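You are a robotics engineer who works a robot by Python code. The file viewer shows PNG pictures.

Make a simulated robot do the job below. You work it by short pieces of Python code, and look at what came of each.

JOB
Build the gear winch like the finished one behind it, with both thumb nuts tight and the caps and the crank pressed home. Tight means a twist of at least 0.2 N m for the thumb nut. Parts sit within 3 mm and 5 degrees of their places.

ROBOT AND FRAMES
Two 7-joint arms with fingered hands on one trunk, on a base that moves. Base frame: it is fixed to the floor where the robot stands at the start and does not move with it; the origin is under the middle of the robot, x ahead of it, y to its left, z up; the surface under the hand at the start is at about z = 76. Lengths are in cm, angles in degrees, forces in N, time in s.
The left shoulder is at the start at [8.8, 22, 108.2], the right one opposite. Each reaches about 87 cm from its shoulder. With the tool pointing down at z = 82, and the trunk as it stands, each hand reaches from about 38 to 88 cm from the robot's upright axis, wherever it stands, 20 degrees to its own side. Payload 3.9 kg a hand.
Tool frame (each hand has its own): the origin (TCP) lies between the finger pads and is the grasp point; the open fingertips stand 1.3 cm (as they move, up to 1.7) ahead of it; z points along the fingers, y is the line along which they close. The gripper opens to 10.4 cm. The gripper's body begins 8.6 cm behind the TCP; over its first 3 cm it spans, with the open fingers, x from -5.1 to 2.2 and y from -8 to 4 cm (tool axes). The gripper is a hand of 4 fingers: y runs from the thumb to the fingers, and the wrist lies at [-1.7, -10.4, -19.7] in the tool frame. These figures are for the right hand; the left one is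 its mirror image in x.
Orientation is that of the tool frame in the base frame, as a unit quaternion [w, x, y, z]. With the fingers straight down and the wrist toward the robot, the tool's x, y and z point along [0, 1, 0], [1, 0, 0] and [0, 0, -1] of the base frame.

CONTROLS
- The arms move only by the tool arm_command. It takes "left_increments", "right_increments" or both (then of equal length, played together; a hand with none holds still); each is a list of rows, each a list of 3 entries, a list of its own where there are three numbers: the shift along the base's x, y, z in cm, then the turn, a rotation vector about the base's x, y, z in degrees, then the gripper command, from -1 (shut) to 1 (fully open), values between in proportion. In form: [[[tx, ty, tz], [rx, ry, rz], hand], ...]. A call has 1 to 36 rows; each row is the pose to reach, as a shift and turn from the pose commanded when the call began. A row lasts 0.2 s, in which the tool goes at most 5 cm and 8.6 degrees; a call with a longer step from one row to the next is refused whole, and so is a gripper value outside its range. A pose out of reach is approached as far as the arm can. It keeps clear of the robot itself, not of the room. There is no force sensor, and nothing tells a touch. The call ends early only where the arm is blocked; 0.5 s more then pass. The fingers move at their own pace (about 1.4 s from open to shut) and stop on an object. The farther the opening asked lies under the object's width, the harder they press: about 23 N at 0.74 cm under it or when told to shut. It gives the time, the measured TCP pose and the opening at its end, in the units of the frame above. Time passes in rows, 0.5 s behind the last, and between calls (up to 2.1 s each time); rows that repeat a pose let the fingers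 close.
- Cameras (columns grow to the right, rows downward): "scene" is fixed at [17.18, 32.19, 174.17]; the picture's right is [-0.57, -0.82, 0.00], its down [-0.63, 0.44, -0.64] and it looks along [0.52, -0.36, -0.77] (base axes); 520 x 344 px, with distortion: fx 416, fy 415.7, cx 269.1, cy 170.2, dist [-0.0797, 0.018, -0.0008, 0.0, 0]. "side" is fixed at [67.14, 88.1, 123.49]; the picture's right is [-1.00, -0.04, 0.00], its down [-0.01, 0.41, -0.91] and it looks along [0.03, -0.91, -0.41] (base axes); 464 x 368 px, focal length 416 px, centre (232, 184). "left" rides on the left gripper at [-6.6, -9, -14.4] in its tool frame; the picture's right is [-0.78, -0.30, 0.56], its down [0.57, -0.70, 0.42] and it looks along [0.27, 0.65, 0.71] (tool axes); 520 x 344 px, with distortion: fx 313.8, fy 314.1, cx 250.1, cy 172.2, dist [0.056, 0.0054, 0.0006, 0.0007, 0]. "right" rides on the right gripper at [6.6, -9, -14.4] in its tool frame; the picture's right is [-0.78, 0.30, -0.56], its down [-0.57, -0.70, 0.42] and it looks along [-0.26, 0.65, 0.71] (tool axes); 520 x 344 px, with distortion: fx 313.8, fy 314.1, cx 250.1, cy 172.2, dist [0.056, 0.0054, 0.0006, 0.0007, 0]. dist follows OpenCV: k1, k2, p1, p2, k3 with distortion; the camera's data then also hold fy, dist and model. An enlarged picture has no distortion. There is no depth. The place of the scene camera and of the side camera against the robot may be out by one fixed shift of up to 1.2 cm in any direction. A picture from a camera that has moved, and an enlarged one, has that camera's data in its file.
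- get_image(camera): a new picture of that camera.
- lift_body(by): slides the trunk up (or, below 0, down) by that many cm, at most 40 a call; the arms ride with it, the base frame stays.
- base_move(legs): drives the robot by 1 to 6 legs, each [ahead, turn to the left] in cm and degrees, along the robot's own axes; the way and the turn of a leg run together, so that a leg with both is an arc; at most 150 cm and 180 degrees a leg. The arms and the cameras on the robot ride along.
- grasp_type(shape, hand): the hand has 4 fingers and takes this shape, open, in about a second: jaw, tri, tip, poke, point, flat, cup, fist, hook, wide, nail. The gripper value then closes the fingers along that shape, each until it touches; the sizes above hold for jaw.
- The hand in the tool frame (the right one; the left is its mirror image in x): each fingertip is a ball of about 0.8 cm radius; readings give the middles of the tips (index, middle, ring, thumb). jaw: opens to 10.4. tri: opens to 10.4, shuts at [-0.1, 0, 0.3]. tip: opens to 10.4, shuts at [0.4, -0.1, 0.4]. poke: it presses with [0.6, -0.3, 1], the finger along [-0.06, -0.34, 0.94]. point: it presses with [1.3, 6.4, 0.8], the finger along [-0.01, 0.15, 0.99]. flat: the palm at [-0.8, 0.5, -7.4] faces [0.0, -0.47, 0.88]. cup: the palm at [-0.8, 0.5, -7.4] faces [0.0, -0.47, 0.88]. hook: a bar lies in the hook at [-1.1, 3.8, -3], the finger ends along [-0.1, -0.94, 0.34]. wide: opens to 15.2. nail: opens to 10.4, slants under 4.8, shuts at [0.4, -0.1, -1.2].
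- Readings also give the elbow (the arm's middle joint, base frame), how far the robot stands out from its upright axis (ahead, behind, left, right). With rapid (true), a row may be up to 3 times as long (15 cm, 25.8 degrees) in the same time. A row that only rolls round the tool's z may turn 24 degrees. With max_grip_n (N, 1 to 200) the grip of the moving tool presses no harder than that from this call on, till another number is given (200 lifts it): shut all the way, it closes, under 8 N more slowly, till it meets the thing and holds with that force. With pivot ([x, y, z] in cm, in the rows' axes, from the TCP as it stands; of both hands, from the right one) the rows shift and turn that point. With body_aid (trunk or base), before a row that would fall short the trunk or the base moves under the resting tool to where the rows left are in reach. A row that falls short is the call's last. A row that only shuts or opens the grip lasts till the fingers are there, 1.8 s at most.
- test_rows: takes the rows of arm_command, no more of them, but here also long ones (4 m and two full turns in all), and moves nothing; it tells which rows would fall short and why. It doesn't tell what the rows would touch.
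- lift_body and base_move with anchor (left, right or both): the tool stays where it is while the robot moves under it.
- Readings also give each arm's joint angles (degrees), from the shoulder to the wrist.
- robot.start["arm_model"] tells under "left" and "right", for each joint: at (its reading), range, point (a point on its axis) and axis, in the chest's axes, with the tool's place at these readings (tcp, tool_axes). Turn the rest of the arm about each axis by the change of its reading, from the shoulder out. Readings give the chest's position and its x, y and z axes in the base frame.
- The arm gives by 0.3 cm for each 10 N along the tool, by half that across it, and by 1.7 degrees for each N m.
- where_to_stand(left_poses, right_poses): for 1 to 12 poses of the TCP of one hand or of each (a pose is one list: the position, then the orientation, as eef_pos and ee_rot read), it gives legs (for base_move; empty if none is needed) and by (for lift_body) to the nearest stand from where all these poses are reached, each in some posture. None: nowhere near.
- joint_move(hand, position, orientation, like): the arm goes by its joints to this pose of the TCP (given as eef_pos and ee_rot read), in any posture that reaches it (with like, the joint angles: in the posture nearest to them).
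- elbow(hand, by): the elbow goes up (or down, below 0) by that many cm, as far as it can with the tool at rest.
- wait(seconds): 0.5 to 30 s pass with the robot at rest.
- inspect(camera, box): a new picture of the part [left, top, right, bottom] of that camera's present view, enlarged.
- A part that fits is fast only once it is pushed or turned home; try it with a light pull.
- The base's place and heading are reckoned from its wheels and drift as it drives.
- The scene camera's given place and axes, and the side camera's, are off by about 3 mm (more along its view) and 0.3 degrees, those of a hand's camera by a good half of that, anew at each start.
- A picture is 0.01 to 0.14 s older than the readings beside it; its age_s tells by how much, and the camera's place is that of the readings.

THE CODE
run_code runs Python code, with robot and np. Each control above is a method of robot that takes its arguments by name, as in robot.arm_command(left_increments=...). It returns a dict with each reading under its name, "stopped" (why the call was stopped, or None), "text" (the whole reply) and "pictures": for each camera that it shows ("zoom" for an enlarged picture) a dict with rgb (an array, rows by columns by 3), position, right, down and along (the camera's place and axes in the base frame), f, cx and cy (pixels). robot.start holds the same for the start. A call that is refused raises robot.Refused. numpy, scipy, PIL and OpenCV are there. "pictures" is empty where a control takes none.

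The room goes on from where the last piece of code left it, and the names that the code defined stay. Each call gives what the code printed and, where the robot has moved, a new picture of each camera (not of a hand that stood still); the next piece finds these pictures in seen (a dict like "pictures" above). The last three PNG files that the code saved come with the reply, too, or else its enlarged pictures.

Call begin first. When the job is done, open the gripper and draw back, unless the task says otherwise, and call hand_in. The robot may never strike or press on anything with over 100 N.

Request:
begin()

```text
The code runs in /workdir/runs/start0.
clock: 0.0
left_eef_pos: [60.54, 16.13, 102.04]
left_ee_rot: [0.0, 0.707, 0.707, 0.0]
left_opening: 10.38
left_shape: jaw
left_fingertips: [[-1.21, 5.93, 0.29], [1.06, 5.94, 0.47], [3.43, 6.0, -0.04], [0.01, -6.0, 0.17]]
left_joint angles: [58.8, 54.1, -32.1, 113.9, 54.4, -98.2, 54.3]
left_elbow: [30.54, 40.57, 103.31]
right_eef_pos: [54.29, -27.09, 112.11]
right_ee_rot: [0.0, 0.707, 0.707, 0.0]
right_opening: 10.36
right_shape: jaw
right_fingertips: [[1.2, 5.85, 0.21], [-1.12, 6.09, 0.36], [-3.48, 5.88, 0.05], [0.03, -5.97, 0.12]]
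right_joint angles: [68.1, 84.8, -28.3, 96.6, -95.7, 91.5, -151.9]
right_elbow: [21.3, -47.49, 114.45]
trunk travel left (down, up): [-52.5, 41.5]
robot x, y, heading: [0.14, 0.1, 0.0]
stands out: [68.3, 23.5, 48.2, 54.5]
chest position: [0.02, 0.06, 107.19]
chest axes: [[1.0, 0.0, -0.0002], [0.0, 1.0, 0.0], [0.0002, 0.0, 1.0]]
at 0 s; pictures: scene, right, left, side
```

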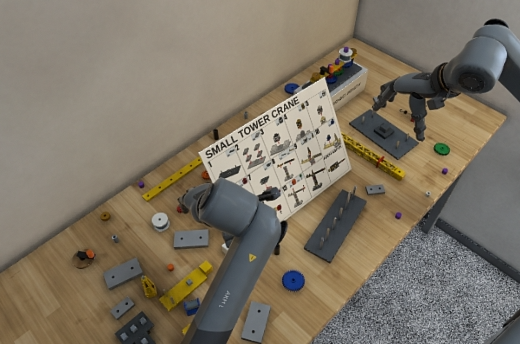

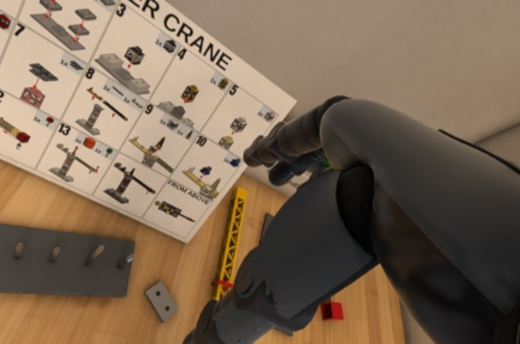

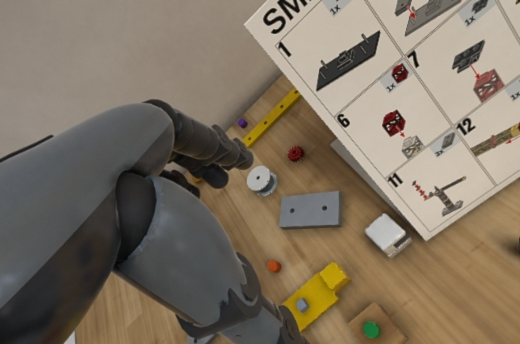

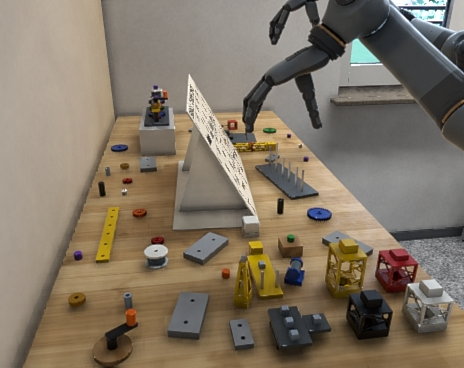

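```python
from PIL import Image
import json
print(robot.start.keys())
print(robot.start['arm_model'])
for k,v in robot.start['pictures'].items():
    print(k,{a:b for a,b in v.items() if a!='rgb'})
r=robot.inspect(camera='scene',box=[300,30,390,110])
r=robot.inspect(camera='side',box=[120,75,200,160])
r=robot.inspect(camera='scene',box=[290,170,390,270])
print({a:b for a,b in r['pictures']['zoom'].items() if a!='rgb'}, r['pictures']['zoom']['rgb'].shape)
```

```text
dict_keys(['stopped', 'text', 'clock', 'left_eef_pos', 'left_ee_rot', 'left_opening', 'left_shape', 'left_fingertips', 'left_joint angles', 'left_elbow', 'right_eef_pos', 'right_ee_rot', 'right_opening', 'right_shape', 'right_fingertips', 'right_joint angles', 'right_elbow', 'trunk travel left (down, up)', 'robot x, y, heading', 'stands out', 'chest position', 'chest axes', 'pictures', 'arm_model'])
{'left': {'at': [58.78, 54.15, -32.09, 113.86, 54.35, -98.22, 54.32], 'range': [[-66.0, 170.0], [-23.0, 147.0], [-147.0, 147.0], [2.0, 144.0], [-164.0, 164.0], [-115.0, 115.0], [-172.0, 172.0]], 'point': [[6.98, 15.36, 0.01], [8.74, 22.02, 0.95], [14.66, 28.06, -0.94], [30.62, 40.47, -4.13], [37.43, 32.91, 0.81], [50.11, 17.87, 14.52], [53.42, 17.87, 10.13]], 'axis': [[0.0001, -0.9554, -0.2955], [0.5182, -0.2527, 0.8171], [-0.6834, -0.6968, 0.2179], [0.1604, -0.4345, -0.8863], [-0.375, 0.8038, -0.4619], [-0.6485, -0.5835, -0.4889], [-0.602, 0.0, 0.7985]], 'slides': [False, False, False, False, False, False, False], 'tcp': [60.56, 16.19, -5.13], 'tool_axes': [[-0.0001, 1.0, -0.0001], [1.0, 0.0001, 0.0002], [0.0002, -0.0001, -1.0]]}, 'right': {'at': [68.14, 84.81, -28.3, 96.64, -95.73, 91.48, -151.94], 'range': [[-66.0, 170.0], [-23.0, 147.0], [-147.0, 147.0], [2.0, 144.0], [-164.0, 164.0], [-115.0, 115.0], [-172.0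, 172.0]], 'point': [[6.98, -15.35, 0.01], [8.89, -21.92, 1.24], [11.95, -29.95, 2.44], [21.29, -47.59, 6.93], [30.1, -45.07, 13.55], [43.75, -28.74, 24.6], [47.06, -28.73, 20.21]], 'axis': [[-0.0001, -0.9553, 0.2956], [-0.3722, -0.2743, -0.8867], [0.3533, -0.9253, 0.1379], [-0.5792, -0.1006, 0.8089], [0.6888, 0.4703, 0.5517], [-0.3759, 0.8824, -0.2829], [0.6019, 0.0004, -0.7986]], 'slides': [False, False, False, False, False, False, False], 'tcp': [54.2, -27.05, 4.94], 'tool_axes': [[-0.0003, 1.0, 0.0002], [1.0, 0.0003, 0.0001], [0.0001, 0.0002, -1.0]]}}
scene {'position': array([ 17.18,  32.19, 174.17]), 'right': array([-0.5692, -0.8222,  0.    ]), 'down': array([-0.6343,  0.4391, -0.6363]), 'along': array([ 0.5232, -0.3622, -0.7714]), 'f': 416.0, 'cx': 269.1, 'cy': 170.2, 'fy': 415.7, 'dist': array([-0.0797,  0.018 , -0.0008,  0.    ,  0.    ]), 'model': 'radial', 'age_s': 0.079}
right {'position': array([ 45.43, -20.68, 126.59]), 'right': array([ 0.2972, -0.7755,  0.5571]), 'down': array([-0.7012, -0.5732, -0.4238]), 'along': array([ 0.648 , -0.2647, -0.7142]), 'f': 313.8, 'cx': 250.1, 'cy': 172.2, 'fy': 314.1, 'dist': array([0.056 , 0.0054, 0.0006, 0.0007, 0.    ]), 'model': 'radial', 'age_s': 0.087}
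left {'position': array([ 51.6 ,   9.66, 116.59]), 'right': array([-0.2963, -0.7765, -0.5561]), 'down': array([-0.701 ,  0.5723, -0.4255]), 'along': array([ 0.6487,  0.2638, -0.7139]), 'f': 313.8, 'cx': 250.1, 'cy': 172.2, 'fy': 314.1, 'dist': array([0.056 , 0.0054, 0.0006, 0.0007, 0.    ]), 'model': 'radial', 'age_s': 0.095}
side {'position': array([ 67.14,  88.1 , 123.49]), 'right': array([-0.9993, -0.0365,  0.    ]), 'down': array([-0.015 ,  0.4109, -0.9115]), 'along': array([ 0.0333, -0.9109, -0.4112]), 'f': 416.3, 'cx': 232.0, 'cy': 184.0, 'age_s': 0.098}
{'position': array([ 17.18,  32.19, 174.17]), 'right': array([-0.5692, -0.8222,  0.    ]), 'down': array([-0.6343,  0.4391, -0.6363]), 'along': array([ 0.5232, -0.3622, -0.7714]), 'f': 1423.7, 'cx': 14.9, 'cy': 0.5, 'age_s': 0.079} (347, 520, 3)
at 0 s; pictures: 002_zoom.png, 003_zoom.png, 004_zoom.png
```

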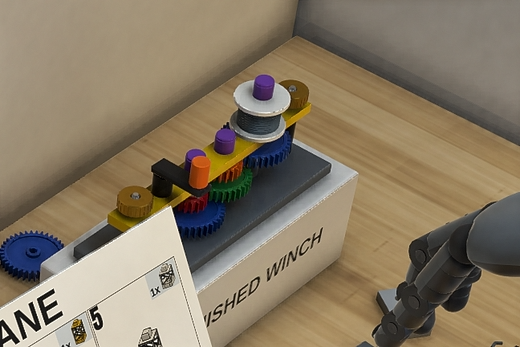

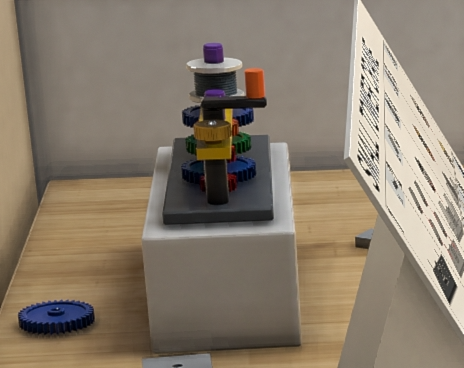

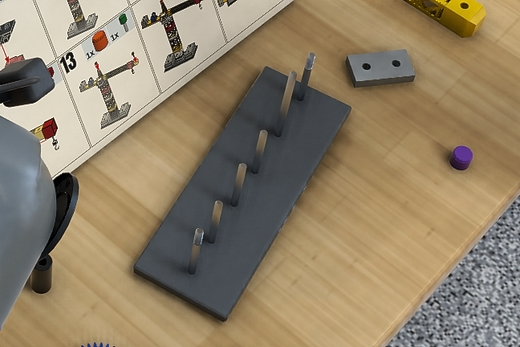

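```python
import cv2, os
def zoom(cam,box):
    return robot.inspect(camera=cam,box=[int(b) for b in box])['pictures']['zoom']
def mosaic(pics,name,cols=2,scale=1):
    ims=[p['rgb'] if isinstance(p,dict) else p for p in pics]
    h=max(i.shape[0] for i in ims); w=max(i.shape[1] for i in ims)
    rows=(len(ims)+cols-1)//cols
    M=np.zeros((rows*h,cols*w,3),np.uint8)
    for k,i in enumerate(ims):
        M[(k//cols)*h:(k//cols)*h+i.shape[0],(k%cols)*w:(k%cols)*w+i.shape[1]]=i
    if scale!=1: M=cv2.resize(M,None,fx=scale,fy=scale,interpolation=cv2.INTER_CUBIC)
    Image.fromarray(M).save(name)
S0=[zoom('side',b) for b in ([60,100,220,227],[200,100,360,227],[50,200,210,327],[190,200,350,327])]
mosaic(S0,'a.png')
S1=[zoom('side',b) for b in ([50,260,186,368],[160,260,296,368],[310,220,464,343],[80,135,170,206])]
mosaic(S1,'b.png')
S2=[zoom('scene',b) for b in ([60,190,210,290],[130,110,280,210],[340,100,490,200],[90,244,240,344])]
mosaic(S2,'c.png')
```

```text
at 0 s; pictures: a.png, b.png, c.png
```

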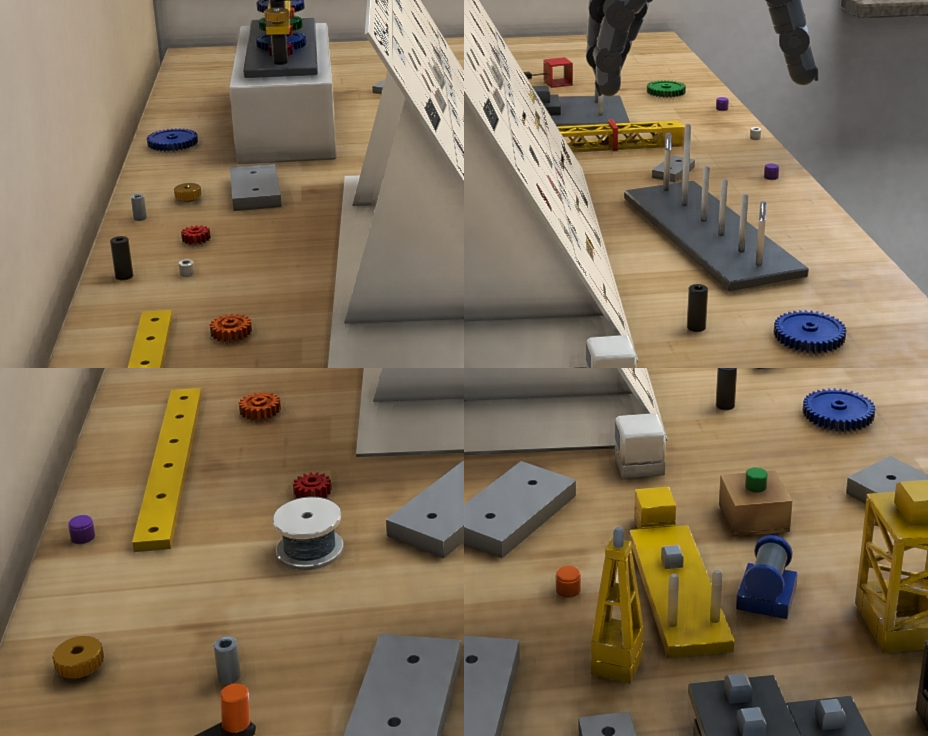

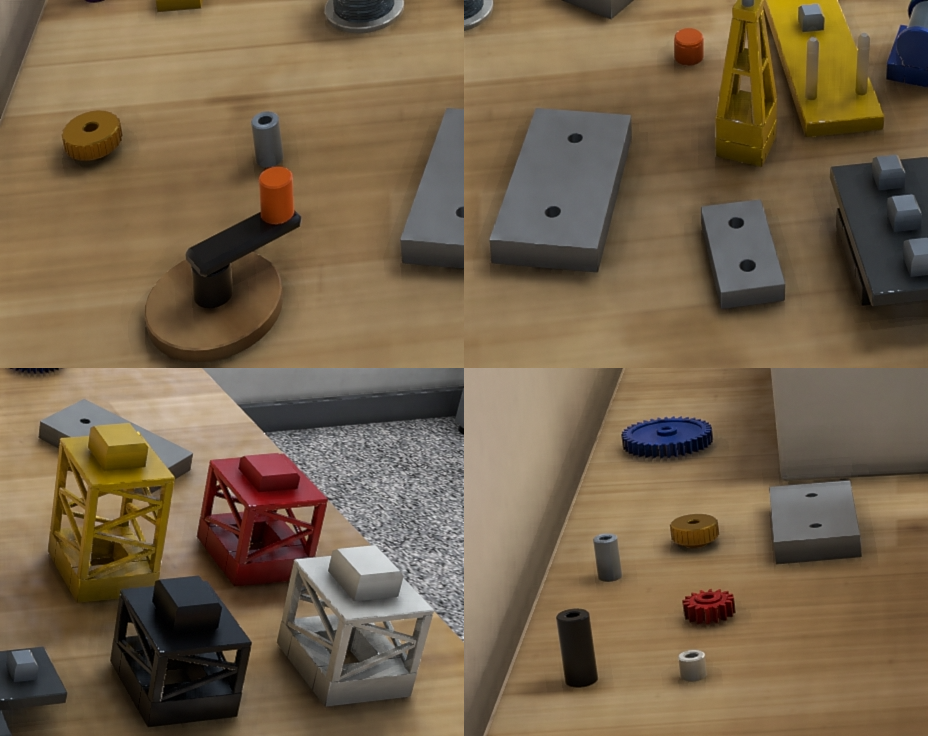

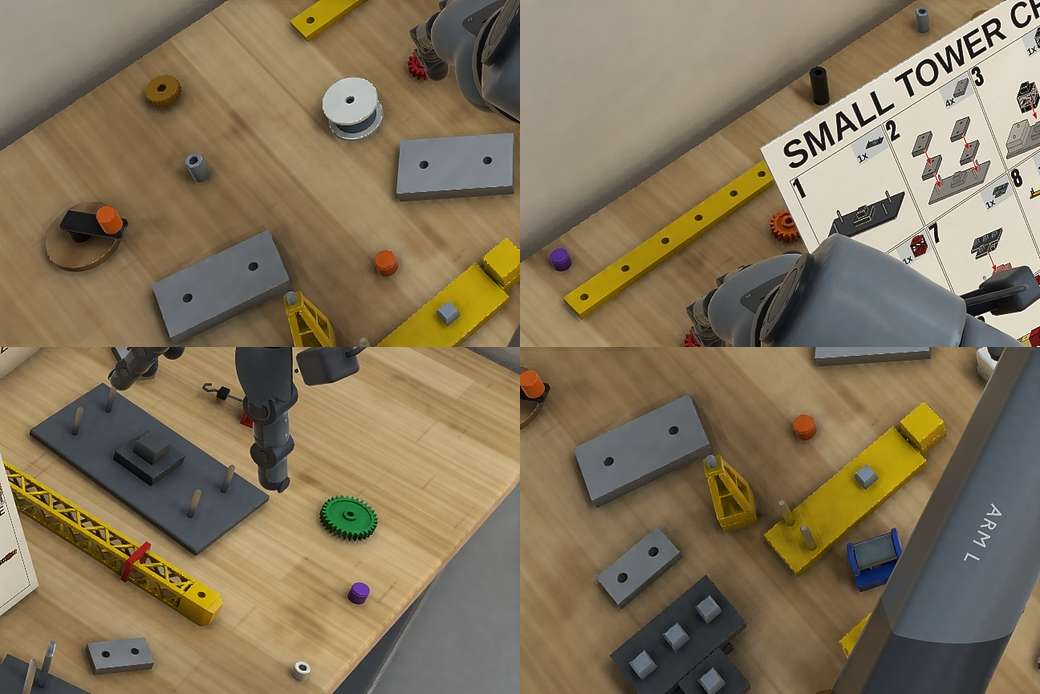

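```python
from scipy.spatial.transform import Rotation as Rot
np.set_printoptions(precision=2,suppress=True,linewidth=160)
def Kof(p):
    return np.array([[p['f'],0,p['cx']],[0,p.get('fy',p['f']),p['cy']],[0,0,1.]])
def ray(p,u,v):
    if p.get('dist') is not None:
        xy=cv2.undistortPoints(np.array([[[u,v]]],float),Kof(p),np.array(p['dist'],float))[0,0]
    else:
        xy=[(u-p['cx'])/p['f'],(v-p['cy'])/p.get('fy',p['f'])]
    d=np.array(p['right'])*xy[0]+np.array(p['down'])*xy[1]+np.array(p['along'])
    return np.array(p['position'],float),d/np.linalg.norm(d)
def onz(p,u,v,z):
    o,d=ray(p,u,v); return o+d*(z-o[2])/d[2]
def proj(p,X):
    X=np.atleast_2d(np.array(X,float))-np.array(p['position'])
    c=np.stack([X@p['right'],X@p['down'],X@p['along']],1)
    dist=np.array(p['dist'],float) if p.get('dist') is not None else np.zeros(5)
    uv=cv2.projectPoints(c,np.zeros(3),np.zeros(3),Kof(p),dist)[0][:,0]
    return uv[0] if len(uv)==1 else uv
def tri(obs):
    A=np.zeros((3,3));b=np.zeros(3);R=[]
    for p,u,v in obs:
        o,d=ray(p,u,v);M=np.eye(3)-np.outer(d,d);A+=M;b+=M@o;R.append((o,M))
    X=np.linalg.solve(A,b)
    return X,[round(float(np.linalg.norm(M@(X-o))),2) for o,M in R]
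sc=robot.start['pictures']['scene'];sd=robot.start['pictures']['side']
print('blue',tri([(sc,293,280),(sd,319,213)]))
print('green',tri([(sc,441,149),(sd,270,130)]))
print('drum top',tri([(S2[0],350,100),(S0[2],307,515-368)]))
print('nut top',tri([(S2[0],162,88),(S1[0],91,127)]))
print('grey tube top',tri([(S2[0],194,160),(S1[0],265,119)]))
print('crank knob',tri([(S2[0],107,213),(S1[0],277,175)]))
print('black top',tri([(S2[1],818-520,72),(S1[3],574-464,614-368)]))
print('grey2 top',tri([(S2[1],922-520,12),(S1[3],606-464,539-368)]))
print('bridge end',tri([(S2[1],584-520,297),(S0[2],153,530-368)]))
print('cap L',tri([(S2[1],560-520,255),(S0[2],81,523-368)]))
print('cap R',tri([(S2[2],359,590-347),(S0[1],722-464,100)]))
print('white R',tri([(S2[2],302,667-347),(S0[1],756-464,130)]))
for n,(u,v) in dict(blueB=(119,147),nutB=(124,165),red2=(127,180),white2=(124,191),orange=(139,212),red1=(157,240),bridgefar=(113,212),black1=(281,212),cap2=(306,159)).items(): print(n,onz(sd,u,v,77))
for n,(u,v) in dict(c1=(357,37),c2=(507,117),f=(318,340),b=(0,276),board1=(283,221),board2=(351,168)).items(): print(n,onz(sc,u,v,76))
print('board top',tri([(sc,199,152),(sd,187,104)]),tri([(sc,324,78),(sd,189,74)]))
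print('model cap',tri([(sc,346,49),(sd,157,86)]))
```

```text
blue (array([50.13,  2.16, 77.68]), [0.05, 0.05])
green (array([ 58.49, -62.85,  77.84]), [0.09, 0.09])
drum top (array([84.03, 21.86, 79.46]), [0.01, 0.01])
nut top (array([94.9 , 33.9 , 78.01]), [0.01, 0.01])
grey tube top (array([86.17, 34.23, 79.03]), [0.02, 0.02])
crank knob (array([83.54, 41.13, 81.77]), [0.03, 0.03])
black top (array([103.86,  -7.12,  80.41]), [0.06, 0.06])
grey2 top (array([106.5 , -20.15,  79.07]), [0.05, 0.05])
bridge end (array([94.77, 21.  , 77.45]), [0.02, 0.02])
cap L (array([99.68, 20.9 , 77.84]), [0.05, 0.05])
cap R (array([ 51.9 , -56.77,  78.04]), [0.03, 0.03])
white R (array([ 48.96, -46.09,  77.85]), [0.12, 0.12])
blueB [110.21 -43.9   77.  ]
nutB [104.02 -27.65  77.  ]
red2 [100.12 -16.52  77.  ]
white2 [99.  -9.4 77. ]
orange [92.28  2.   77.  ]
red1 [85.54 14.16 77.  ]
bridgefar [98.42  2.22 77.  ]
black1 [58.74  0.77 77.  ]
cap2 [ 48.43 -34.76  77.  ]
c1 [122.59 -85.91  76.  ]
c2 [ 56.   -96.62  76.  ]
f [35.4   5.81 76.  ]
b [94.23 64.19 76.  ]
board1 [66.48 -6.65 76.  ]
board2 [ 70.11 -35.16  76.  ]
board top (array([ 78.4 ,   9.33, 104.39]), [0.36, 0.36]) (array([ 83.66, -31.96, 103.27]), [0.11, 0.11])
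model cap (array([ 98.11, -54.37,  95.61]), [0.15, 0.15])
at 0 s; pictures: none, as the robot has not moved
```

```python
import time
Z1=zoom('scene',[298,180,385,268]);Z2=zoom('side',[248,140,325,201]);Z3=zoom('scene',[300,42,372,90]);Z4=zoom('side',[130,80,185,128])
mosaic([Z1,Z2],'a.png',scale=1.6);mosaic([Z3,Z4],'b.png',scale=1.6)
print(Z1['rgb'].shape,Z2['rgb'].shape)
print([m for m in dir(robot) if not m.startswith('_')])
```

```text
(347, 520, 3) (368, 464, 3)
['Refused', 'start']
at 0 s; pictures: a.png, b.png
```

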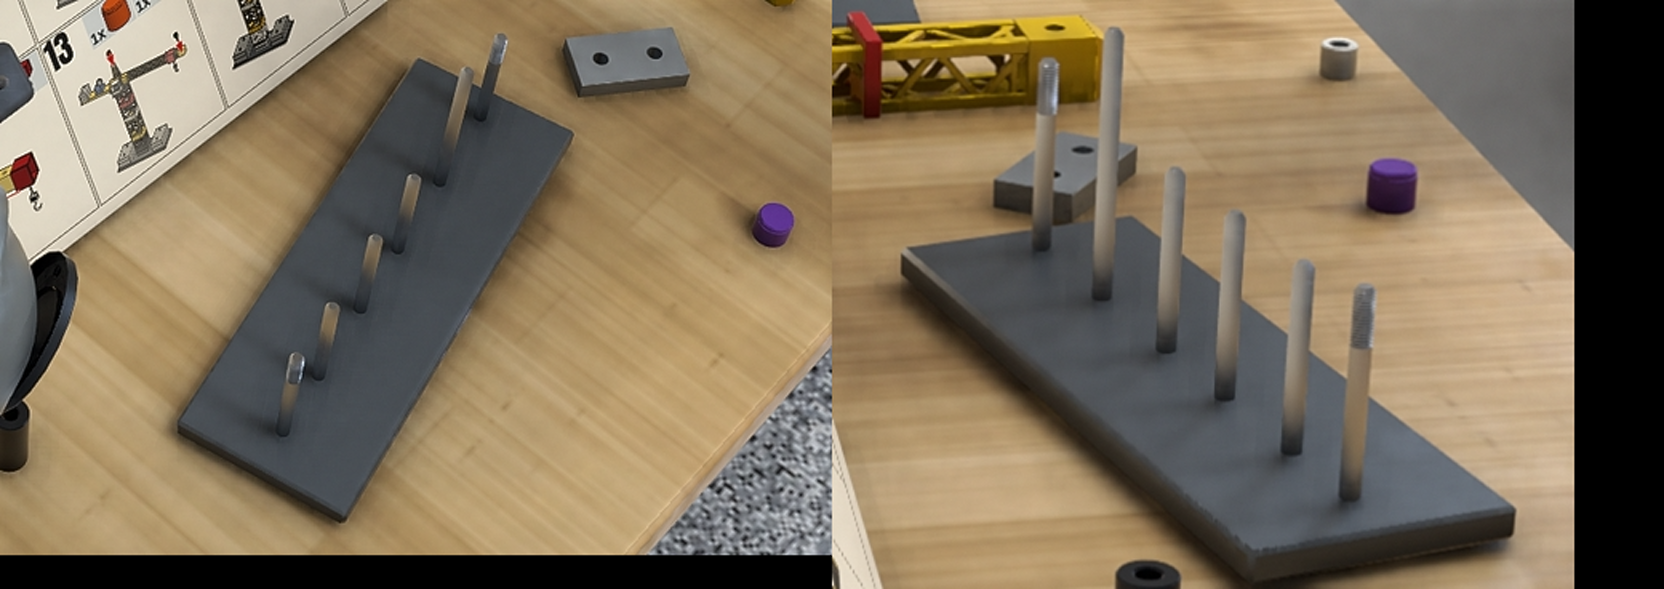

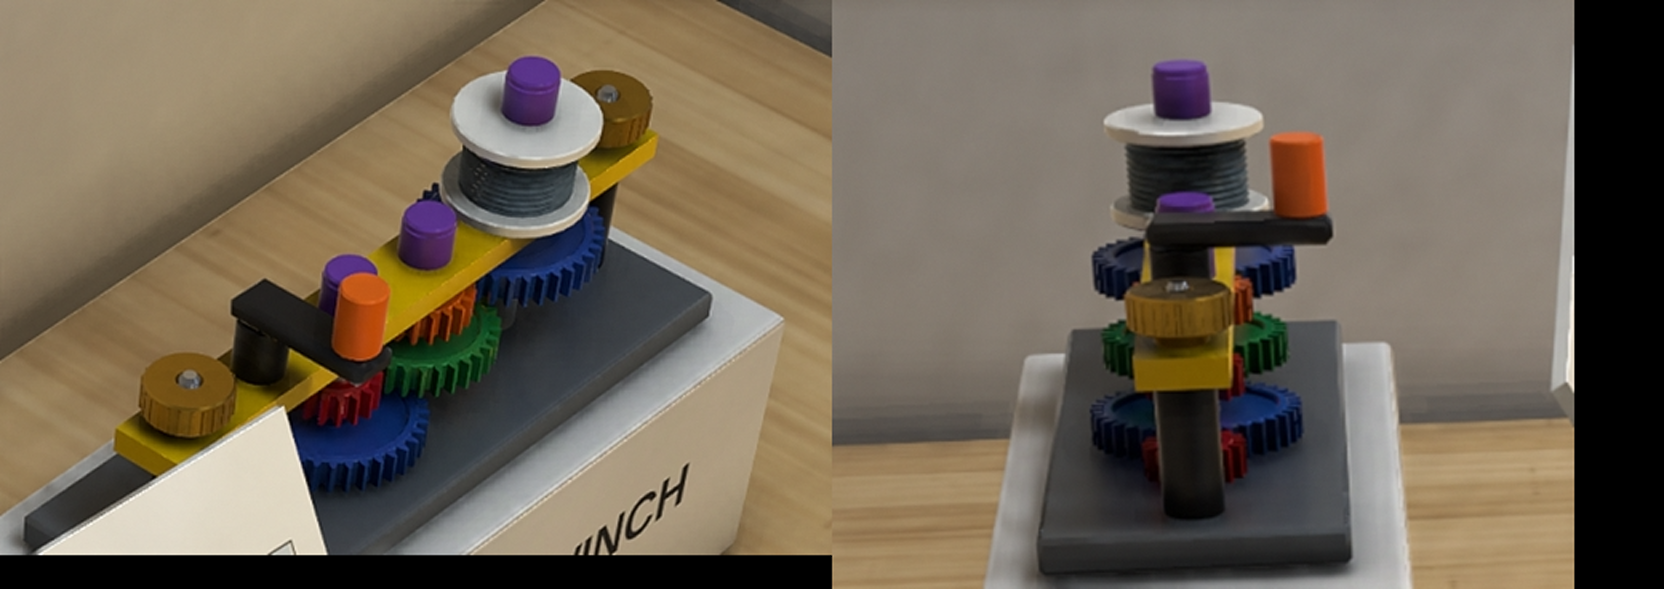

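```python
def m1(u,v): return (u/1.6-0.2,v/1.6-0.2)
def m2(u,v): return ((u-832)/1.6-0.2,v/1.6-0.2)
tops=[((295,358),(1365,287)),((331,306),(1304,262)),((374,238),(1235,213)),((413,178),(1175,170)),((466,71),(1114,29)),((499,37),(1048,61))]
bots=[((283,431),(1350,496)),((318,375),(1292,451)),((360,308),(1225,397)),((398,249),(1166,349)),((439,182),(1102,297)),((481,117),(1041,248))]
PT=[];PB=[]
for a,b in tops:
    X,e=tri([(Z1,*m1(*a)),(Z2,*m2(*b))]);PT.append(X);print('top',X,e)
for a,b in bots:
    X,e=tri([(Z1,*m1(*a)),(Z2,*m2(*b))]);PB.append(X);print('bot',X,e)
PB=np.array(PB);print(np.linalg.norm(np.diff(PB,axis=0),axis=1))
for a,b in [((179,425),(1250,550)),((345,514),(1515,507)),((573,132),(1133,216)),((417,59),(902,251))]:
    print('corner',tri([(Z1,*m1(*a)),(Z2,*m2(*b))]))
print('nut',tri([(Z3,*m1(189,376)),(Z4,*m2(1178,283))]))
print('capdrum',tri([(Z3,*m1(532,74)),(Z4,*m2(1181,66))]))
print('knob',tri([(Z3,*m1(364,288)),(Z4,*m2(1296,139))]))
print('cap',tri([(Z3,*m1(428,217)),(Z4,*m2(1186,199))]))
print('boxcorner',tri([(Z3,*m1(783,318)),(Z4,*m2(1390,343))]))
print('platecorner',tri([(Z3,*m1(711,291)),(Z4,*m2(1338,321))]))

AM=robot.start['arm_model']
def q2R(q): return Rot.from_quat([q[1],q[2],q[3],q[0]]).as_matrix()
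def R2q(R):
    q=Rot.from_matrix(R).as_quat();return [float(q[3]),float(q[0]),float(q[1]),float(q[2])]
def fk(hand,q):
    m=AM[hand];R=np.eye(3);t=np.zeros(3);pts=[];axs=[]
    for i in range(7):
        p=np.array(m['point'][i]);a=np.array(m['axis'][i]);a=a/np.linalg.norm(a)
        pts.append(R@p+t);axs.append(R@a)
        Ri=Rot.from_rotvec(a*np.radians(q[i]-m['at'][i])).as_matrix()
        t=t+R@(p-Ri@p);R=R@Ri
    return R@np.array(m['tcp'])+t,R@np.array(m['tool_axes']).T,np.array(pts),np.array(axs)
for h in ('left','right'):
    print(h,fk(h,[0]*7)[:3])
```

```text
top [52.92 -8.71 84.03] [0.05, 0.05]
top [ 54.16 -11.67  83.52] [0.06, 0.06]
top [ 55.67 -15.25  83.51] [0.06, 0.06]
top [ 57.04 -18.57  83.49] [0.05, 0.05]
top [ 58.64 -22.4   86.36] [0.04, 0.04]
top [ 60.29 -26.26  84.04] [0.06, 0.06]
bot [52.89 -8.81 78.01] [0.06, 0.06]
bot [ 54.13 -11.73  77.96] [0.07, 0.07]
bot [ 55.63 -15.33  77.96] [0.07, 0.07]
bot [ 57.01 -18.66  77.96] [0.04, 0.04]
bot [ 58.63 -22.47  77.99] [0.05, 0.05]
bot [ 60.26 -26.44  77.94] [0.05, 0.05]
[3.17 3.9  3.61 4.14 4.29]
corner (array([55.74, -5.53, 77.89]), [0.05, 0.05])
corner (array([48.57, -8.55, 77.88]), [0.06, 0.06])
corner (array([ 57.26, -29.32,  77.92]), [0.06, 0.06])
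corner (array([ 64.49, -26.3 ,  77.83]), [0.04, 0.04])
nut (array([ 95.88, -40.32,  92.99]), [0.04, 0.04])
capdrum (array([ 98.56, -54.8 ,  95.66]), [0.03, 0.03])
knob (array([ 93.35, -44.07,  95.9 ]), [0.04, 0.04])
cap (array([ 97.82, -50.71,  92.85]), [0.05, 0.05])
boxcorner (array([ 94.78, -63.56,  85.7 ]), [0.07, 0.07])
platecorner (array([ 95.91, -61.36,  86.92]), [0.09, 0.09])
left (array([  3.5 ,  26.78, -84.98]), array([[ 0. ,  0.8, -0.6],
       [ 1. , -0. , -0. ],
       [-0. , -0.6, -0.8]]), array([[  6.98,  15.36,   0.01],
       [  6.98,  22.31,   0.  ],
       [  6.98,  22.31,  -8.66],
       [  9.96,  22.32, -28.91],
       [  6.98,  22.31, -39.82],
       [  6.98,  28.46, -63.  ],
       [  6.98,  28.46, -68.5 ]]))
right (array([  3.5 , -26.79, -84.99]), array([[-0. ,  0.8, -0.6],
       [ 1. , -0. , -0. ],
       [-0. , -0.6, -0.8]]), array([[  6.98, -15.35,   0.01],
       [  6.98, -22.3 ,   0.01],
       [  6.98, -22.31,  -8.67],
       [  9.96, -22.31, -28.91],
       [  6.99, -22.31, -39.82],
       [  6.99, -28.46, -63.  ],
       [  6.99, -28.47, -68.49]]))
at 0 s; pictures: none, as the robot has not moved
```

```python
ST=dict(robot.start);GR={'left':1.0,'right':1.0}
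def upd(r):
    global ST
    for k,v in r.items():
        if k not in('pictures','text'): ST[k]=v
    if r.get('stopped'): print('STOPPED:',r['stopped'])
    return r
def P(h): return np.array(ST[h+'_eef_pos'],float)
def RR(h): return q2R(ST[h+'_ee_rot'])
def cmd(h,rows,**kw):
    rows=[[[float(x) for x in a],[float(x) for x in b],float(g)] for a,b,g in rows]
    r=upd(robot.arm_command(**{h+'_increments':rows},**kw));GR[h]=rows[-1][2];return r
def grip(h,g,n=2,**kw):
    return cmd(h,[[[0,0,0],[0,0,0],g]]*n,**kw)
def show(h):
    print(h,'pos',P(h),'q',ST[h+'_ee_rot'],'open',ST[h+'_opening'],'J',ST[h+'_joint angles'],'elb',ST[h+'_elbow'])
TAB={}
for s in ('jaw','tri','tip','nail'):
    r=upd(robot.grasp_type(shape=s,hand='right'))
    for g in (1,0.2,-0.2,-0.5,-0.7,-0.85,-1):
        r=grip('right',g,3)
        TAB[(s,g)]=(r['right_opening'],r['right_fingertips'],r['pictures']['right'] if 'right' in r['pictures'] else None)
        print(s,g,r['right_opening'],r['right_fingertips'])
print(r['text'])
print(r['right_eef_pos'],r['right_ee_rot'])
mosaic([TAB[(s,g)][2] for s in ('jaw','tri','tip','nail') for g in (-0.2,-0.7)],'a.png',cols=2)
```

```text
jaw 1 10.36 [[1.2, 5.85, 0.21], [-1.12, 6.09, 0.36], [-3.48, 5.88, 0.05], [0.03, -5.97, 0.12]]
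jaw 0.2 6.25 [[0.95, 3.84, 0.4], [-1.07, 4.07, 0.44], [-3.31, 3.94, 0.06], [-0.07, -3.93, 0.3]]
jaw -0.2 4.22 [[0.96, 2.81, 0.38], [-1.04, 2.87, 0.43], [-3.22, 2.91, 0.16], [0.02, -2.87, 0.33]]
jaw -0.5 2.58 [[0.93, 2.0, 0.46], [-1.14, 2.09, 0.42], [-3.13, 2.1, 0.07], [-0.04, -2.21, 0.31]]
jaw -0.7 1.59 [[0.81, 1.52, 0.42], [-1.11, 1.54, 0.27], [-3.1, 1.58, 0.03], [0.03, -1.62, 0.36]]
jaw -0.85 0.61 [[0.8, 1.16, 0.48], [-1.1, 1.24, 0.45], [-2.99, 1.22, 0.14], [-0.05, -1.17, 0.36]]
jaw -1 0.0 [[0.68, 0.48, 0.49], [-1.08, 0.37, 0.26], [-3.0, 0.43, 0.2], [-0.09, -0.24, 0.11]]
tri 1 9.99 [[1.19, 5.81, 0.27], [-1.07, 6.02, 0.37], [-3.0, -0.71, -5.42], [-0.01, -6.01, 0.17]]
tri 0.2 6.38 [[1.09, 3.89, 0.34], [-1.08, 3.89, 0.44], [-3.0, -0.71, -5.42], [0.01, -4.02, 0.33]]
tri -0.2 4.03 [[0.91, 2.83, 0.42], [-1.12, 2.8, 0.39], [-3.0, -0.71, -5.42], [-0.04, -2.94, 0.34]]
tri -0.5 2.52 [[0.87, 2.1, 0.36], [-1.06, 2.05, 0.43], [-3.0, -0.71, -5.42], [0.01, -2.15, 0.31]]
tri -0.7 1.51 [[0.78, 1.58, 0.4], [-1.05, 1.45, 0.4], [-3.0, -0.71, -5.42], [-0.03, -1.6, 0.18]]
tri -0.85 0.9 [[0.8, 0.92, 0.19], [-1.07, 0.68, 0.18], [-3.01, -0.59, -5.67], [-0.02, -0.54, -0.04]]
tri -1 0.0 [[0.7, 0.6, 0.41], [-1.05, 0.22, 0.24], [-3.0, -0.66, -6.04], [0.0, -0.23, 0.04]]
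tip 1 9.89 [[1.16, 5.77, 0.28], [-1.06, -0.38, -4.58], [-3.01, -0.65, -5.4], [-0.06, -6.07, 0.05]]
tip 0.2 6.11 [[0.94, 3.78, 0.37], [-1.06, -0.38, -4.58], [-3.01, -0.65, -5.4], [-0.03, -4.04, 0.34]]
tip -0.2 4.13 [[0.81, 2.76, 0.43], [-1.06, -0.38, -4.58], [-3.01, -0.65, -5.4], [-0.01, -3.02, 0.26]]
tip -0.5 2.58 [[0.89, 2.01, 0.4], [-1.06, -0.38, -4.58], [-3.01, -0.65, -5.4], [-0.04, -2.15, 0.29]]
tip -0.7 1.53 [[0.81, 1.52, 0.4], [-1.06, -0.38, -4.58], [-3.01, -0.65, -5.4], [0.09, -1.55, 0.27]]
tip -0.85 0.62 [[0.79, 1.07, 0.41], [-1.17, -0.37, -4.54], [-3.01, -0.65, -5.4], [0.06, -1.18, 0.33]]
tip -1 0.0 [[0.62, -0.62, -0.04], [-1.13, -0.17, -5.05], [-2.97, -0.73, -6.01], [-0.43, 0.43, -0.13]]
nail 1 9.94 [[1.2, 5.8, 0.34], [-1.13, -0.32, -4.44], [-2.99, -0.75, -5.43], [0.09, -5.99, 0.07]]
nail 0.2 6.27 [[1.0, 3.79, -0.23], [-1.13, -0.25, -4.52], [-3.02, -0.7, -5.3], [-0.07, -4.05, -0.28]]
nail -0.2 4.09 [[0.99, 2.81, -1.23], [-1.16, -0.42, -4.53], [-2.99, -0.63, -5.37], [-0.01, -2.91, -1.35]]
nail -0.5 2.59 [[0.86, 1.86, -1.17], [-1.15, -0.32, -4.61], [-2.99, -0.63, -5.37], [0.13, -2.15, -1.31]]
nail -0.7 1.56 [[0.92, 1.54, -1.13], [-1.15, -0.32, -4.61], [-2.99, -0.63, -5.37], [0.15, -1.64, -1.35]]
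nail -0.85 0.87 [[0.8, 1.07, -1.2], [-1.08, -0.41, -4.61], [-2.99, -0.63, -5.37], [0.11, -1.18, -1.43]]
nail -1 0.0 [[0.65, 0.16, -1.39], [-1.12, -0.19, -4.95], [-3.0, -0.65, -5.82], [-0.11, -0.38, -1.44]]
clock: 42.2
left_eef_pos: [60.54, 16.13, 102.04]
left_ee_rot: [0.0, 0.707, 0.707, 0.0]
left_opening: 10.38
left_shape: jaw
left_fingertips: [[-1.21, 5.93, 0.29], [1.06, 5.94, 0.47], [3.43, 6.0, -0.04], [0.01, -6.0, 0.17]]
left_joint angles: [58.8, 54.1, -32.1, 113.9, 54.4, -98.2, 54.3]
left_elbow: [30.54, 40.57, 103.31]
right_eef_pos: [54.29, -27.09, 112.11]
right_ee_rot: [0.0, 0.707, 0.707, 0.0]
right_opening: 0.0
right_shape: nail
right_fingertips: [[0.65, 0.16, -1.39], [-1.12, -0.19, -4.95], [-3.0, -0.65, -5.82], [-0.11, -0.38, -1.44]]
right_joint angles: [68.1, 84.8, -28.3, 96.6, -95.7, 91.5, -151.9]
right_elbow: [21.3, -47.49, 114.45]
right joints allow a turn about the tool's z of: [120.0, -10.0]
trunk travel left (down, up): [-52.5, 41.5]
robot x, y, heading: [0.14, 0.1, 0.0]
stands out: [68.3, 23.5, 48.2, 54.5]
chest position: [0.02, 0.06, 107.19]
chest axes: [[1.0, 0.0, -0.0002], [0.0, 1.0, 0.0001], [0.0002, -0.0001, 1.0]]
[54.29, -27.09, 112.11] [0.0, 0.707, 0.707, 0.0]
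Traceback (most recent call last):
  File "code6", line 27, in <module>
    mosaic([TAB[(s,g)][2] for s in ('jaw','tri','tip','nail') for g in (-0.2,-0.7)],'a.png',cols=2)
    ~~~~~~^^^^^^^^^^^^^^^^^^^^^^^^^^^^^^^^^^^^^^^^^^^^^^^^^^^^^^^^^^^^^^^^^^^^^^^^^^^^^^^^^^^^^^^^^
  File "code2", line 7, in mosaic
    h=max(i.shape[0] for i in ims); w=max(i.shape[1] for i in ims)
  File "code2", line 7, in <genexpr>
    h=max(i.shape[0] for i in ims); w=max(i.shape[1] for i in ims)
          ^^^^^^^
AttributeError: 'NoneType' object has no attribute 'shape'
at 42 s; pictures: scene, right, side
```

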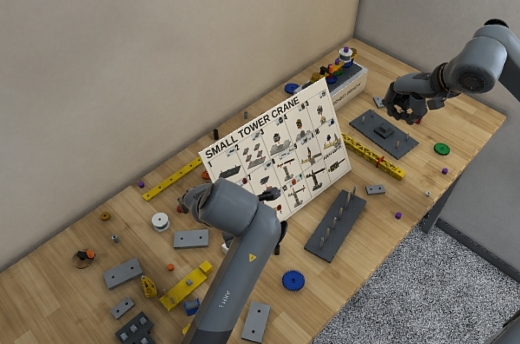

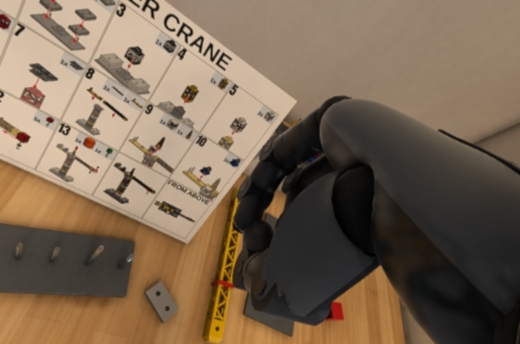

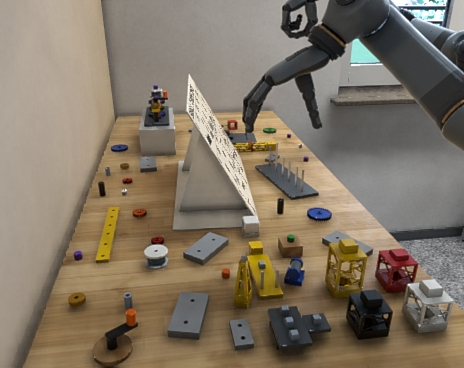

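```python
def img(cam): return robot.get_image(camera=cam)['pictures'][cam]
def rows_to(h,pos,R,g,step=3.0,astep=7.0,p0=None,R0=None,nmin=1):
    p0=P(h) if p0 is None else p0;R0=RR(h) if R0 is None else R0
    d=np.array(pos,float)-p0;rv=Rot.from_matrix(R@R0.T).as_rotvec(degrees=True)
    n=int(max(nmin,np.ceil(np.linalg.norm(d)/step),np.ceil(np.linalg.norm(rv)/astep)))
    return [[(d*k/n).tolist(),(rv*k/n).tolist(),g] for k in range(1,n+1)]
def go(h,pos=None,R=None,g=None,step=3.0,astep=7.0,hold=1,**kw):
    pos=P(h) if pos is None else np.array(pos,float);R=RR(h) if R is None else R;g=GR[h] if g is None else g
    while True:
        rows=rows_to(h,pos,R,g,step,astep)
        last=len(rows)+hold<=36
        rows=rows+[rows[-1]]*hold if last else rows[:30]
        r=cmd(h,rows,**kw)
        if r.get('stopped') or last: break
    e=np.linalg.norm(P(h)-pos);ea=np.degrees(Rot.from_matrix(RR(h)@R.T).magnitude())
    if e>0.3 or ea>1.5: print('  go err',h,P(h)-pos,round(ea,1))
    return r
def test(h,pos,R):
    r=robot.test_rows(**{h+'_increments':rows_to(h,pos,R,GR[h],step=8,astep=15)});return r['text']
# hand camera extrinsics in the tool frame, from the start data
CAM={}
for h in('left','right'):
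    p=robot.start['pictures'][h];Rt=q2R(robot.start[h+'_ee_rot']);pt=np.array(robot.start[h+'_eef_pos'])
    CAM[h]=(Rt.T@(p['position']-pt),Rt.T@np.array([p['right'],p['down'],p['along']]).T);print(CAM[h])
def Rz(a): return Rot.from_euler('z',a,degrees=True).as_matrix()
def Ry(a): return Rot.from_euler('y',a,degrees=True).as_matrix()
def Rx(a): return Rot.from_euler('x',a,degrees=True).as_matrix()
RD=np.array([[0,1,0],[1,0,0],[0,0,-1.]])
def campic(h,pos,R):
    c,Rc=CAM[h];M=R@Rc;p=robot.start['pictures'][h]
    return dict(position=np.array(pos)+R@c,right=M[:,0],down=M[:,1],along=M[:,2],f=p['f'],fy=p['fy'],cx=p['cx'],cy=p['cy'],dist=p['dist'])
for yaw,pit,pos in [(0,-35,(78,-66,94)),(-10,-40,(78,-68,94)),(-15,-40,(76,-66,95))]:
    R=Rz(yaw)@Ry(pit)@RD;c=campic('right',pos,R)
    print(c['position'],proj(c,[[95.9,-40.3,90],[99,-59,90],[83.7,-32,103],[70,-35,77]]));print(test('right',pos,R))
```

```text
(array([ -6.47,  -8.94, -14.55]), array([[-0.78,  0.57,  0.26],
       [-0.3 , -0.7 ,  0.65],
       [ 0.56,  0.43,  0.71]]))
(array([  6.41,  -8.86, -14.48]), array([[-0.78, -0.57, -0.26],
       [ 0.3 , -0.7 ,  0.65],
       [-0.56,  0.42,  0.71]]))
[ 62.44 -59.59 100.78] [[   -30.38      9.5 ]
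 [   163.86    134.44]
 [  -677.01   -880.75]
 [-19780.08    886.5 ]]
right hand would fall short: row 3, 4, 5, 6, 7 (row 3: joint 7 at its end (1 is at the shoulder); short by 3.3 cm and 2.0 degrees; no clear posture reaches the last pose from here; it does with the base 20.0 cm ahead and 0.0 to the left; with body_aid the robot looks for a place from which the rows are in reach)
right fingertips at the last pose, as now bent (base frame): [[77.3, -65.3, 95.2], [74.8, -67.1, 98.0], [74.0, -69.0, 98.4], [76.7, -66.2, 95.0]]
[ 63.26 -58.89  99.4 ] [[    -192.54      -49.59]
 [     105.61      119.34]
 [   -7341.99    -7763.99]
 [24542977.77 -1880247.15]]
right hand would fall short: row 4, 5, 6, 7 (row 4: joint 7 at its end (1 is at the shoulder); short by 4.8 cm and 4.0 degrees; no clear posture reaches the last pose from here; it does with the base 10.0 cm ahead and 0.0 to the left; with body_aid the robot looks for a place from which the rows are in reach)
right fingertips at the last pose, as now bent (base frame): [[77.4, -67.2, 95.2], [74.3, -68.4, 97.7], [73.2, -70.2, 98.0], [76.6, -67.9, 94.9]]
[ 62.11 -55.64 100.4 ] [[-1.96e+02 -3.22e+01]
 [ 1.02e+02  1.24e+02]
 [-6.53e+03 -6.57e+03]
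 [ 8.21e+08 -1.28e+08]]
right hand would fall short: row 4, 5, 6 (row 4: joint 7 at its end (1 is at the shoulder); short by 0.6 cm and 1.0 degrees; another posture of the arm reaches the last pose; with body_aid the robot looks for a place from which the rows are in reach)
right fingertips at the last pose, as now bent (base frame): [[75.5, -65.1, 96.2], [72.3, -66.1, 98.7], [71.0, -67.8, 99.0], [74.7, -65.8, 95.9]]
at 42 s; pictures: scene, side
```

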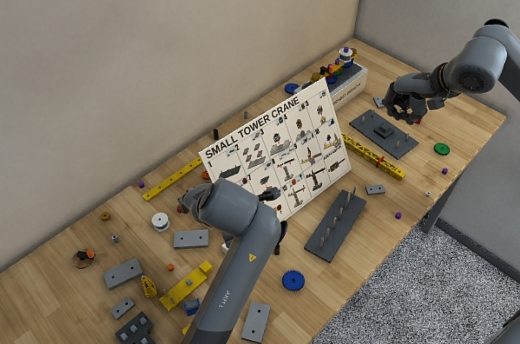

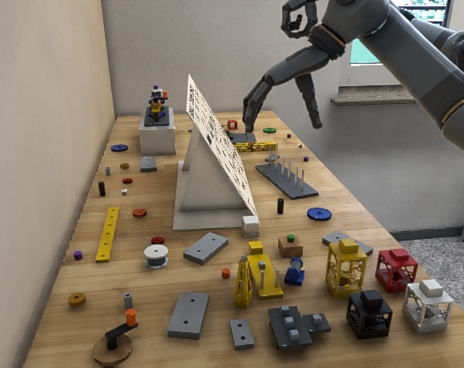

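```python
from scipy.optimize import least_squares
_AMc={h:(np.array(AM[h]['point']),np.array([np.array(a)/np.linalg.norm(a) for a in AM[h]['axis']]),np.array(AM[h]['at']),np.array(AM[h]['tcp']),np.array(AM[h]['tool_axes']).T,np.array(AM[h]['range'])) for h in AM}
def _rot(a,t):
    c,s=np.cos(t),np.sin(t);x,y,z=a;C=1-c
    return np.array([[c+x*x*C,x*y*C-z*s,x*z*C+y*s],[y*x*C+z*s,c+y*y*C,y*z*C-x*s],[z*x*C-y*s,z*y*C+x*s,c+z*z*C]])
def fk(hand,q):
    Pp,A,at,tcp,TA,_=_AMc[hand];R=np.eye(3);t=np.zeros(3);pts=np.zeros((7,3));axs=np.zeros((7,3))
    for i in range(7):
        pts[i]=R@Pp[i]+t;axs[i]=R@A[i];Ri=_rot(A[i],np.radians(q[i]-at[i]));t=t+R@(Pp[i]-Ri@Pp[i]);R=R@Ri
    return R@tcp+t,R@TA,pts,axs
def rvec(R):
    return cv2.Rodrigues(R)[0][:,0]
def ik(h,pos,R,q0,iters=60,center=0.0,marg=3):
    # pos,R in chest frame
    rng=_AMc[h][5];q=np.array(q0,float);mid=rng.mean(1);half=(rng[:,1]-rng[:,0])/2
    for it in range(iters):
        p,Rt,pts,axs=fk(h,q);e=np.r_[pos-p,20*rvec(R@Rt.T)]
        J=np.vstack([np.cross(axs,p-pts).T,20*axs.T])
        ne=np.linalg.norm(e)
        if ne<0.02 and (center==0 or it>25): break
        if ne>15:e=e*15/ne
        Ji=J.T@np.linalg.inv(J@J.T+np.eye(6)*(1.0 if ne<3 else 10))
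        dq=np.degrees(Ji@e)
        if center: dq+=(np.eye(7)-Ji@J)@(-center*((q-mid)/half)**5)
        q=np.clip(q+dq,rng[:,0]+marg,rng[:,1]-marg)
    p,Rt,_,_=fk(h,q)
    return q,np.linalg.norm(np.r_[pos-p,20*rvec(R@Rt.T)])
def chest():
    return np.array(ST['chest position'],float),np.array(ST['chest axes'],float).T
def sols(h,pos,R,ch=None,n=25,seed=0):
    c,Rc=ch or chest();rs=np.random.RandomState(seed);rng=_AMc[h][5];out=[]
    for k in range(n):
        q,e=ik(h,Rc.T@(np.array(pos)-c),Rc.T@R,rs.uniform(rng[:,0]*.7+rng[:,1]*.3*0,rng[:,1]*.8),center=15)
        if e<0.2 and all(np.abs(q-o).max()>12 for o in out): out.append(q)
    return out
def margin(h,q):
    rng=_AMc[h][5];return float(np.min(np.minimum(q-rng[:,0],rng[:,1]-q)))
def elb(h,q,ch=None):
    c,Rc=ch or chest();return c+Rc@fk(h,q)[2][3]
t=time.time()
for dz in (0,15,25):
  ch=(np.array([0,0,107.2+dz]),np.eye(3))
  for h,pos in (('right',(56,-18,84)),('left',(56,-18,84)),('left',(56,10,84))):
    print(dz,h,pos)
    for q in sols(h,pos,RD,ch): print('   ',q.round(0),round(margin(h,q)),elb(h,q,ch))
print(time.time()-t)
```

```text
0 right (56, -18, 84)
    [ 37.  65. -45. 126.  39. -77.  65.] 18 [ 22.64 -45.77  98.63]
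    [  84.   79.  -86.  111. -115.   54. -118.] 33 [ 25.35 -45.16 114.53]
    [ 24.  41. -27. 123.  25. -91.  46.] 21 [ 21.17 -39.19  87.88]
    [ 19.   4. -10. 118.  -2. -99.  16.] 16 [ 19.6  -23.23  80.83]
    [  61.   76.  -59.  111. -120.   64. -124.] 33 [ 24.55 -46.41 108.32]
    [ 20.  19. -17. 120.  10. -98.  29.] 17 [ 20.13 -30.27  82.3 ]
    [  71.   78.  -72.  111. -118.   59. -121.] 33 [ 24.94 -45.99 111.33]
0 left (56, -18, 84)
    [ 77.  11. -75.  86.  39. -88.  90.] 27 [ 36.88  17.64 101.72]
    [ 109.   13. -100.   67. -101.   62.  -95.] 36 [ 36.06  13.82 116.86]
    [ 64.   2. -62.  82.  22. -94.  78.] 21 [34.03 15.62 95.28]
    [ 56.  -6. -53.  79.   9. -96.  68.] 17 [31.02 13.05 91.78]
0 left (56, 10, 84)
    [ 47.  54. -54. 123.  35. -84.  72.] 21 [27.77 41.28 97.54]
    [  93.   65.  -92.  108. -116.   59. -106.] 36 [ 30.6  40.  115.9]
    [ 32.  33. -37. 120.  19. -96.  53.] 19 [24.98 34.87 87.53]
    [  22.    3.  -22.  114.   -5. -100.   27.] 15 [20.91 21.91 81.43]
    [  75.   64.  -72.  108. -123.   68. -113.] 36 [ 30.16  41.72 109.84]
15 right (56, -18, 84)
    [  8.  22. -25. 109.   4. -73.  33.] 35 [ 13.98 -31.91  95.62]
    [ 58.  68. -92. 114.  22. -51.  92.] 30 [ 26.29 -44.73 118.62]
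    [  70.   66.  -90.  102. -136.   46. -105.] 28 [ 28.79 -43.09 122.46]
    [  5.   8. -17. 107.  -3. -75.  21.] 31 [ 12.72 -25.35  93.84]
    [  53.   66.  -70.  102. -138.   52. -115.] 26 [ 26.22 -44.55 117.52]
    [ 13.  37. -35. 110.  11. -70.  47.] 34 [ 16.15 -37.92  99.34]
15 left (56, -18, 84)
    [ 45.  -8. -60.  65.  -0. -78.  73.] 15 [ 27.08  13.11 102.39]
    [  94.    1. -105.   55. -114.   55.  -90.] 24 [ 35.99  11.02 121.99]
    [  33.  -19.  -24.   69.  156.   75. -140.] 4 [ 22.72  10.   100.57]
    [ 59.   1. -77.  70.  20. -76.  87.] 24 [ 32.18  15.78 107.14]
15 left (56, 10, 84)
    [ 12.  14. -32. 104.  -4. -76.  39.] 37 [15.89 27.51 94.94]
    [ 53.  54. -83. 111.  22. -63.  89.] 33 [ 28.64  40.75 113.22]
    [  80.   53.  -98.   99. -135.   51.  -94.] 29 [ 33.69  37.16 123.47]
    [  65.   55.  -81.  100. -140.   58. -104.] 24 [ 31.52  39.46 118.37]
    [ 21.  31. -45. 107.   7. -75.  56.] 37 [19.82 34.68 99.  ]
25 right (56, -18, 84)
    [  4.  14. -23.  93.  -3. -58.  29.] 37 [ 11.8  -27.85 104.06]
    [ 48.  57. -92.  98.  11. -45.  97.] 46 [ 26.45 -42.28 122.09]
    [  60.   56.  -91.   90. -147.   41.  -99.] 17 [ 30.02 -40.58 126.26]
    [  48.   56.  -75.   90. -149.   44. -111.] 15 [ 27.11 -41.9  122.52]
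    [ 11.  33. -40.  95.   4. -56.  50.] 49 [ 15.07 -35.96 107.77]
25 left (56, -18, 84)
    [ 42. -14. -64.  44.  -4. -61.  79.] 9 [ 25.09  10.48 112.  ]
    [ 56.  -6. -88.  50.  20. -61.  93.] 17 [ 29.77  12.54 115.46]
    [  78.  -10. -106.   35. -122.   49.  -94.] 13 [ 32.74   8.45 123.66]
25 left (56, 10, 84)
    [  8.   9. -32.  89. -11. -60.  39.] 32 [ 13.62  25.17 104.  ]
    [ 48.  45. -89.  95.  12. -54.  95.] 49 [ 28.45  37.99 118.88]
    [  71.   43. -102.   86. -145.   46.  -87.] 19 [ 34.64  34.05 127.49]
    [  60.   45.  -88.   87. -149.   49.  -97.] 15 [ 32.28  36.31 123.83]
    [ 15.  23. -45.  91.  -3. -61.  54.] 46 [ 16.91  31.17 106.24]
3.783010959625244
at 42 s; pictures: none, as the robot has not moved
```

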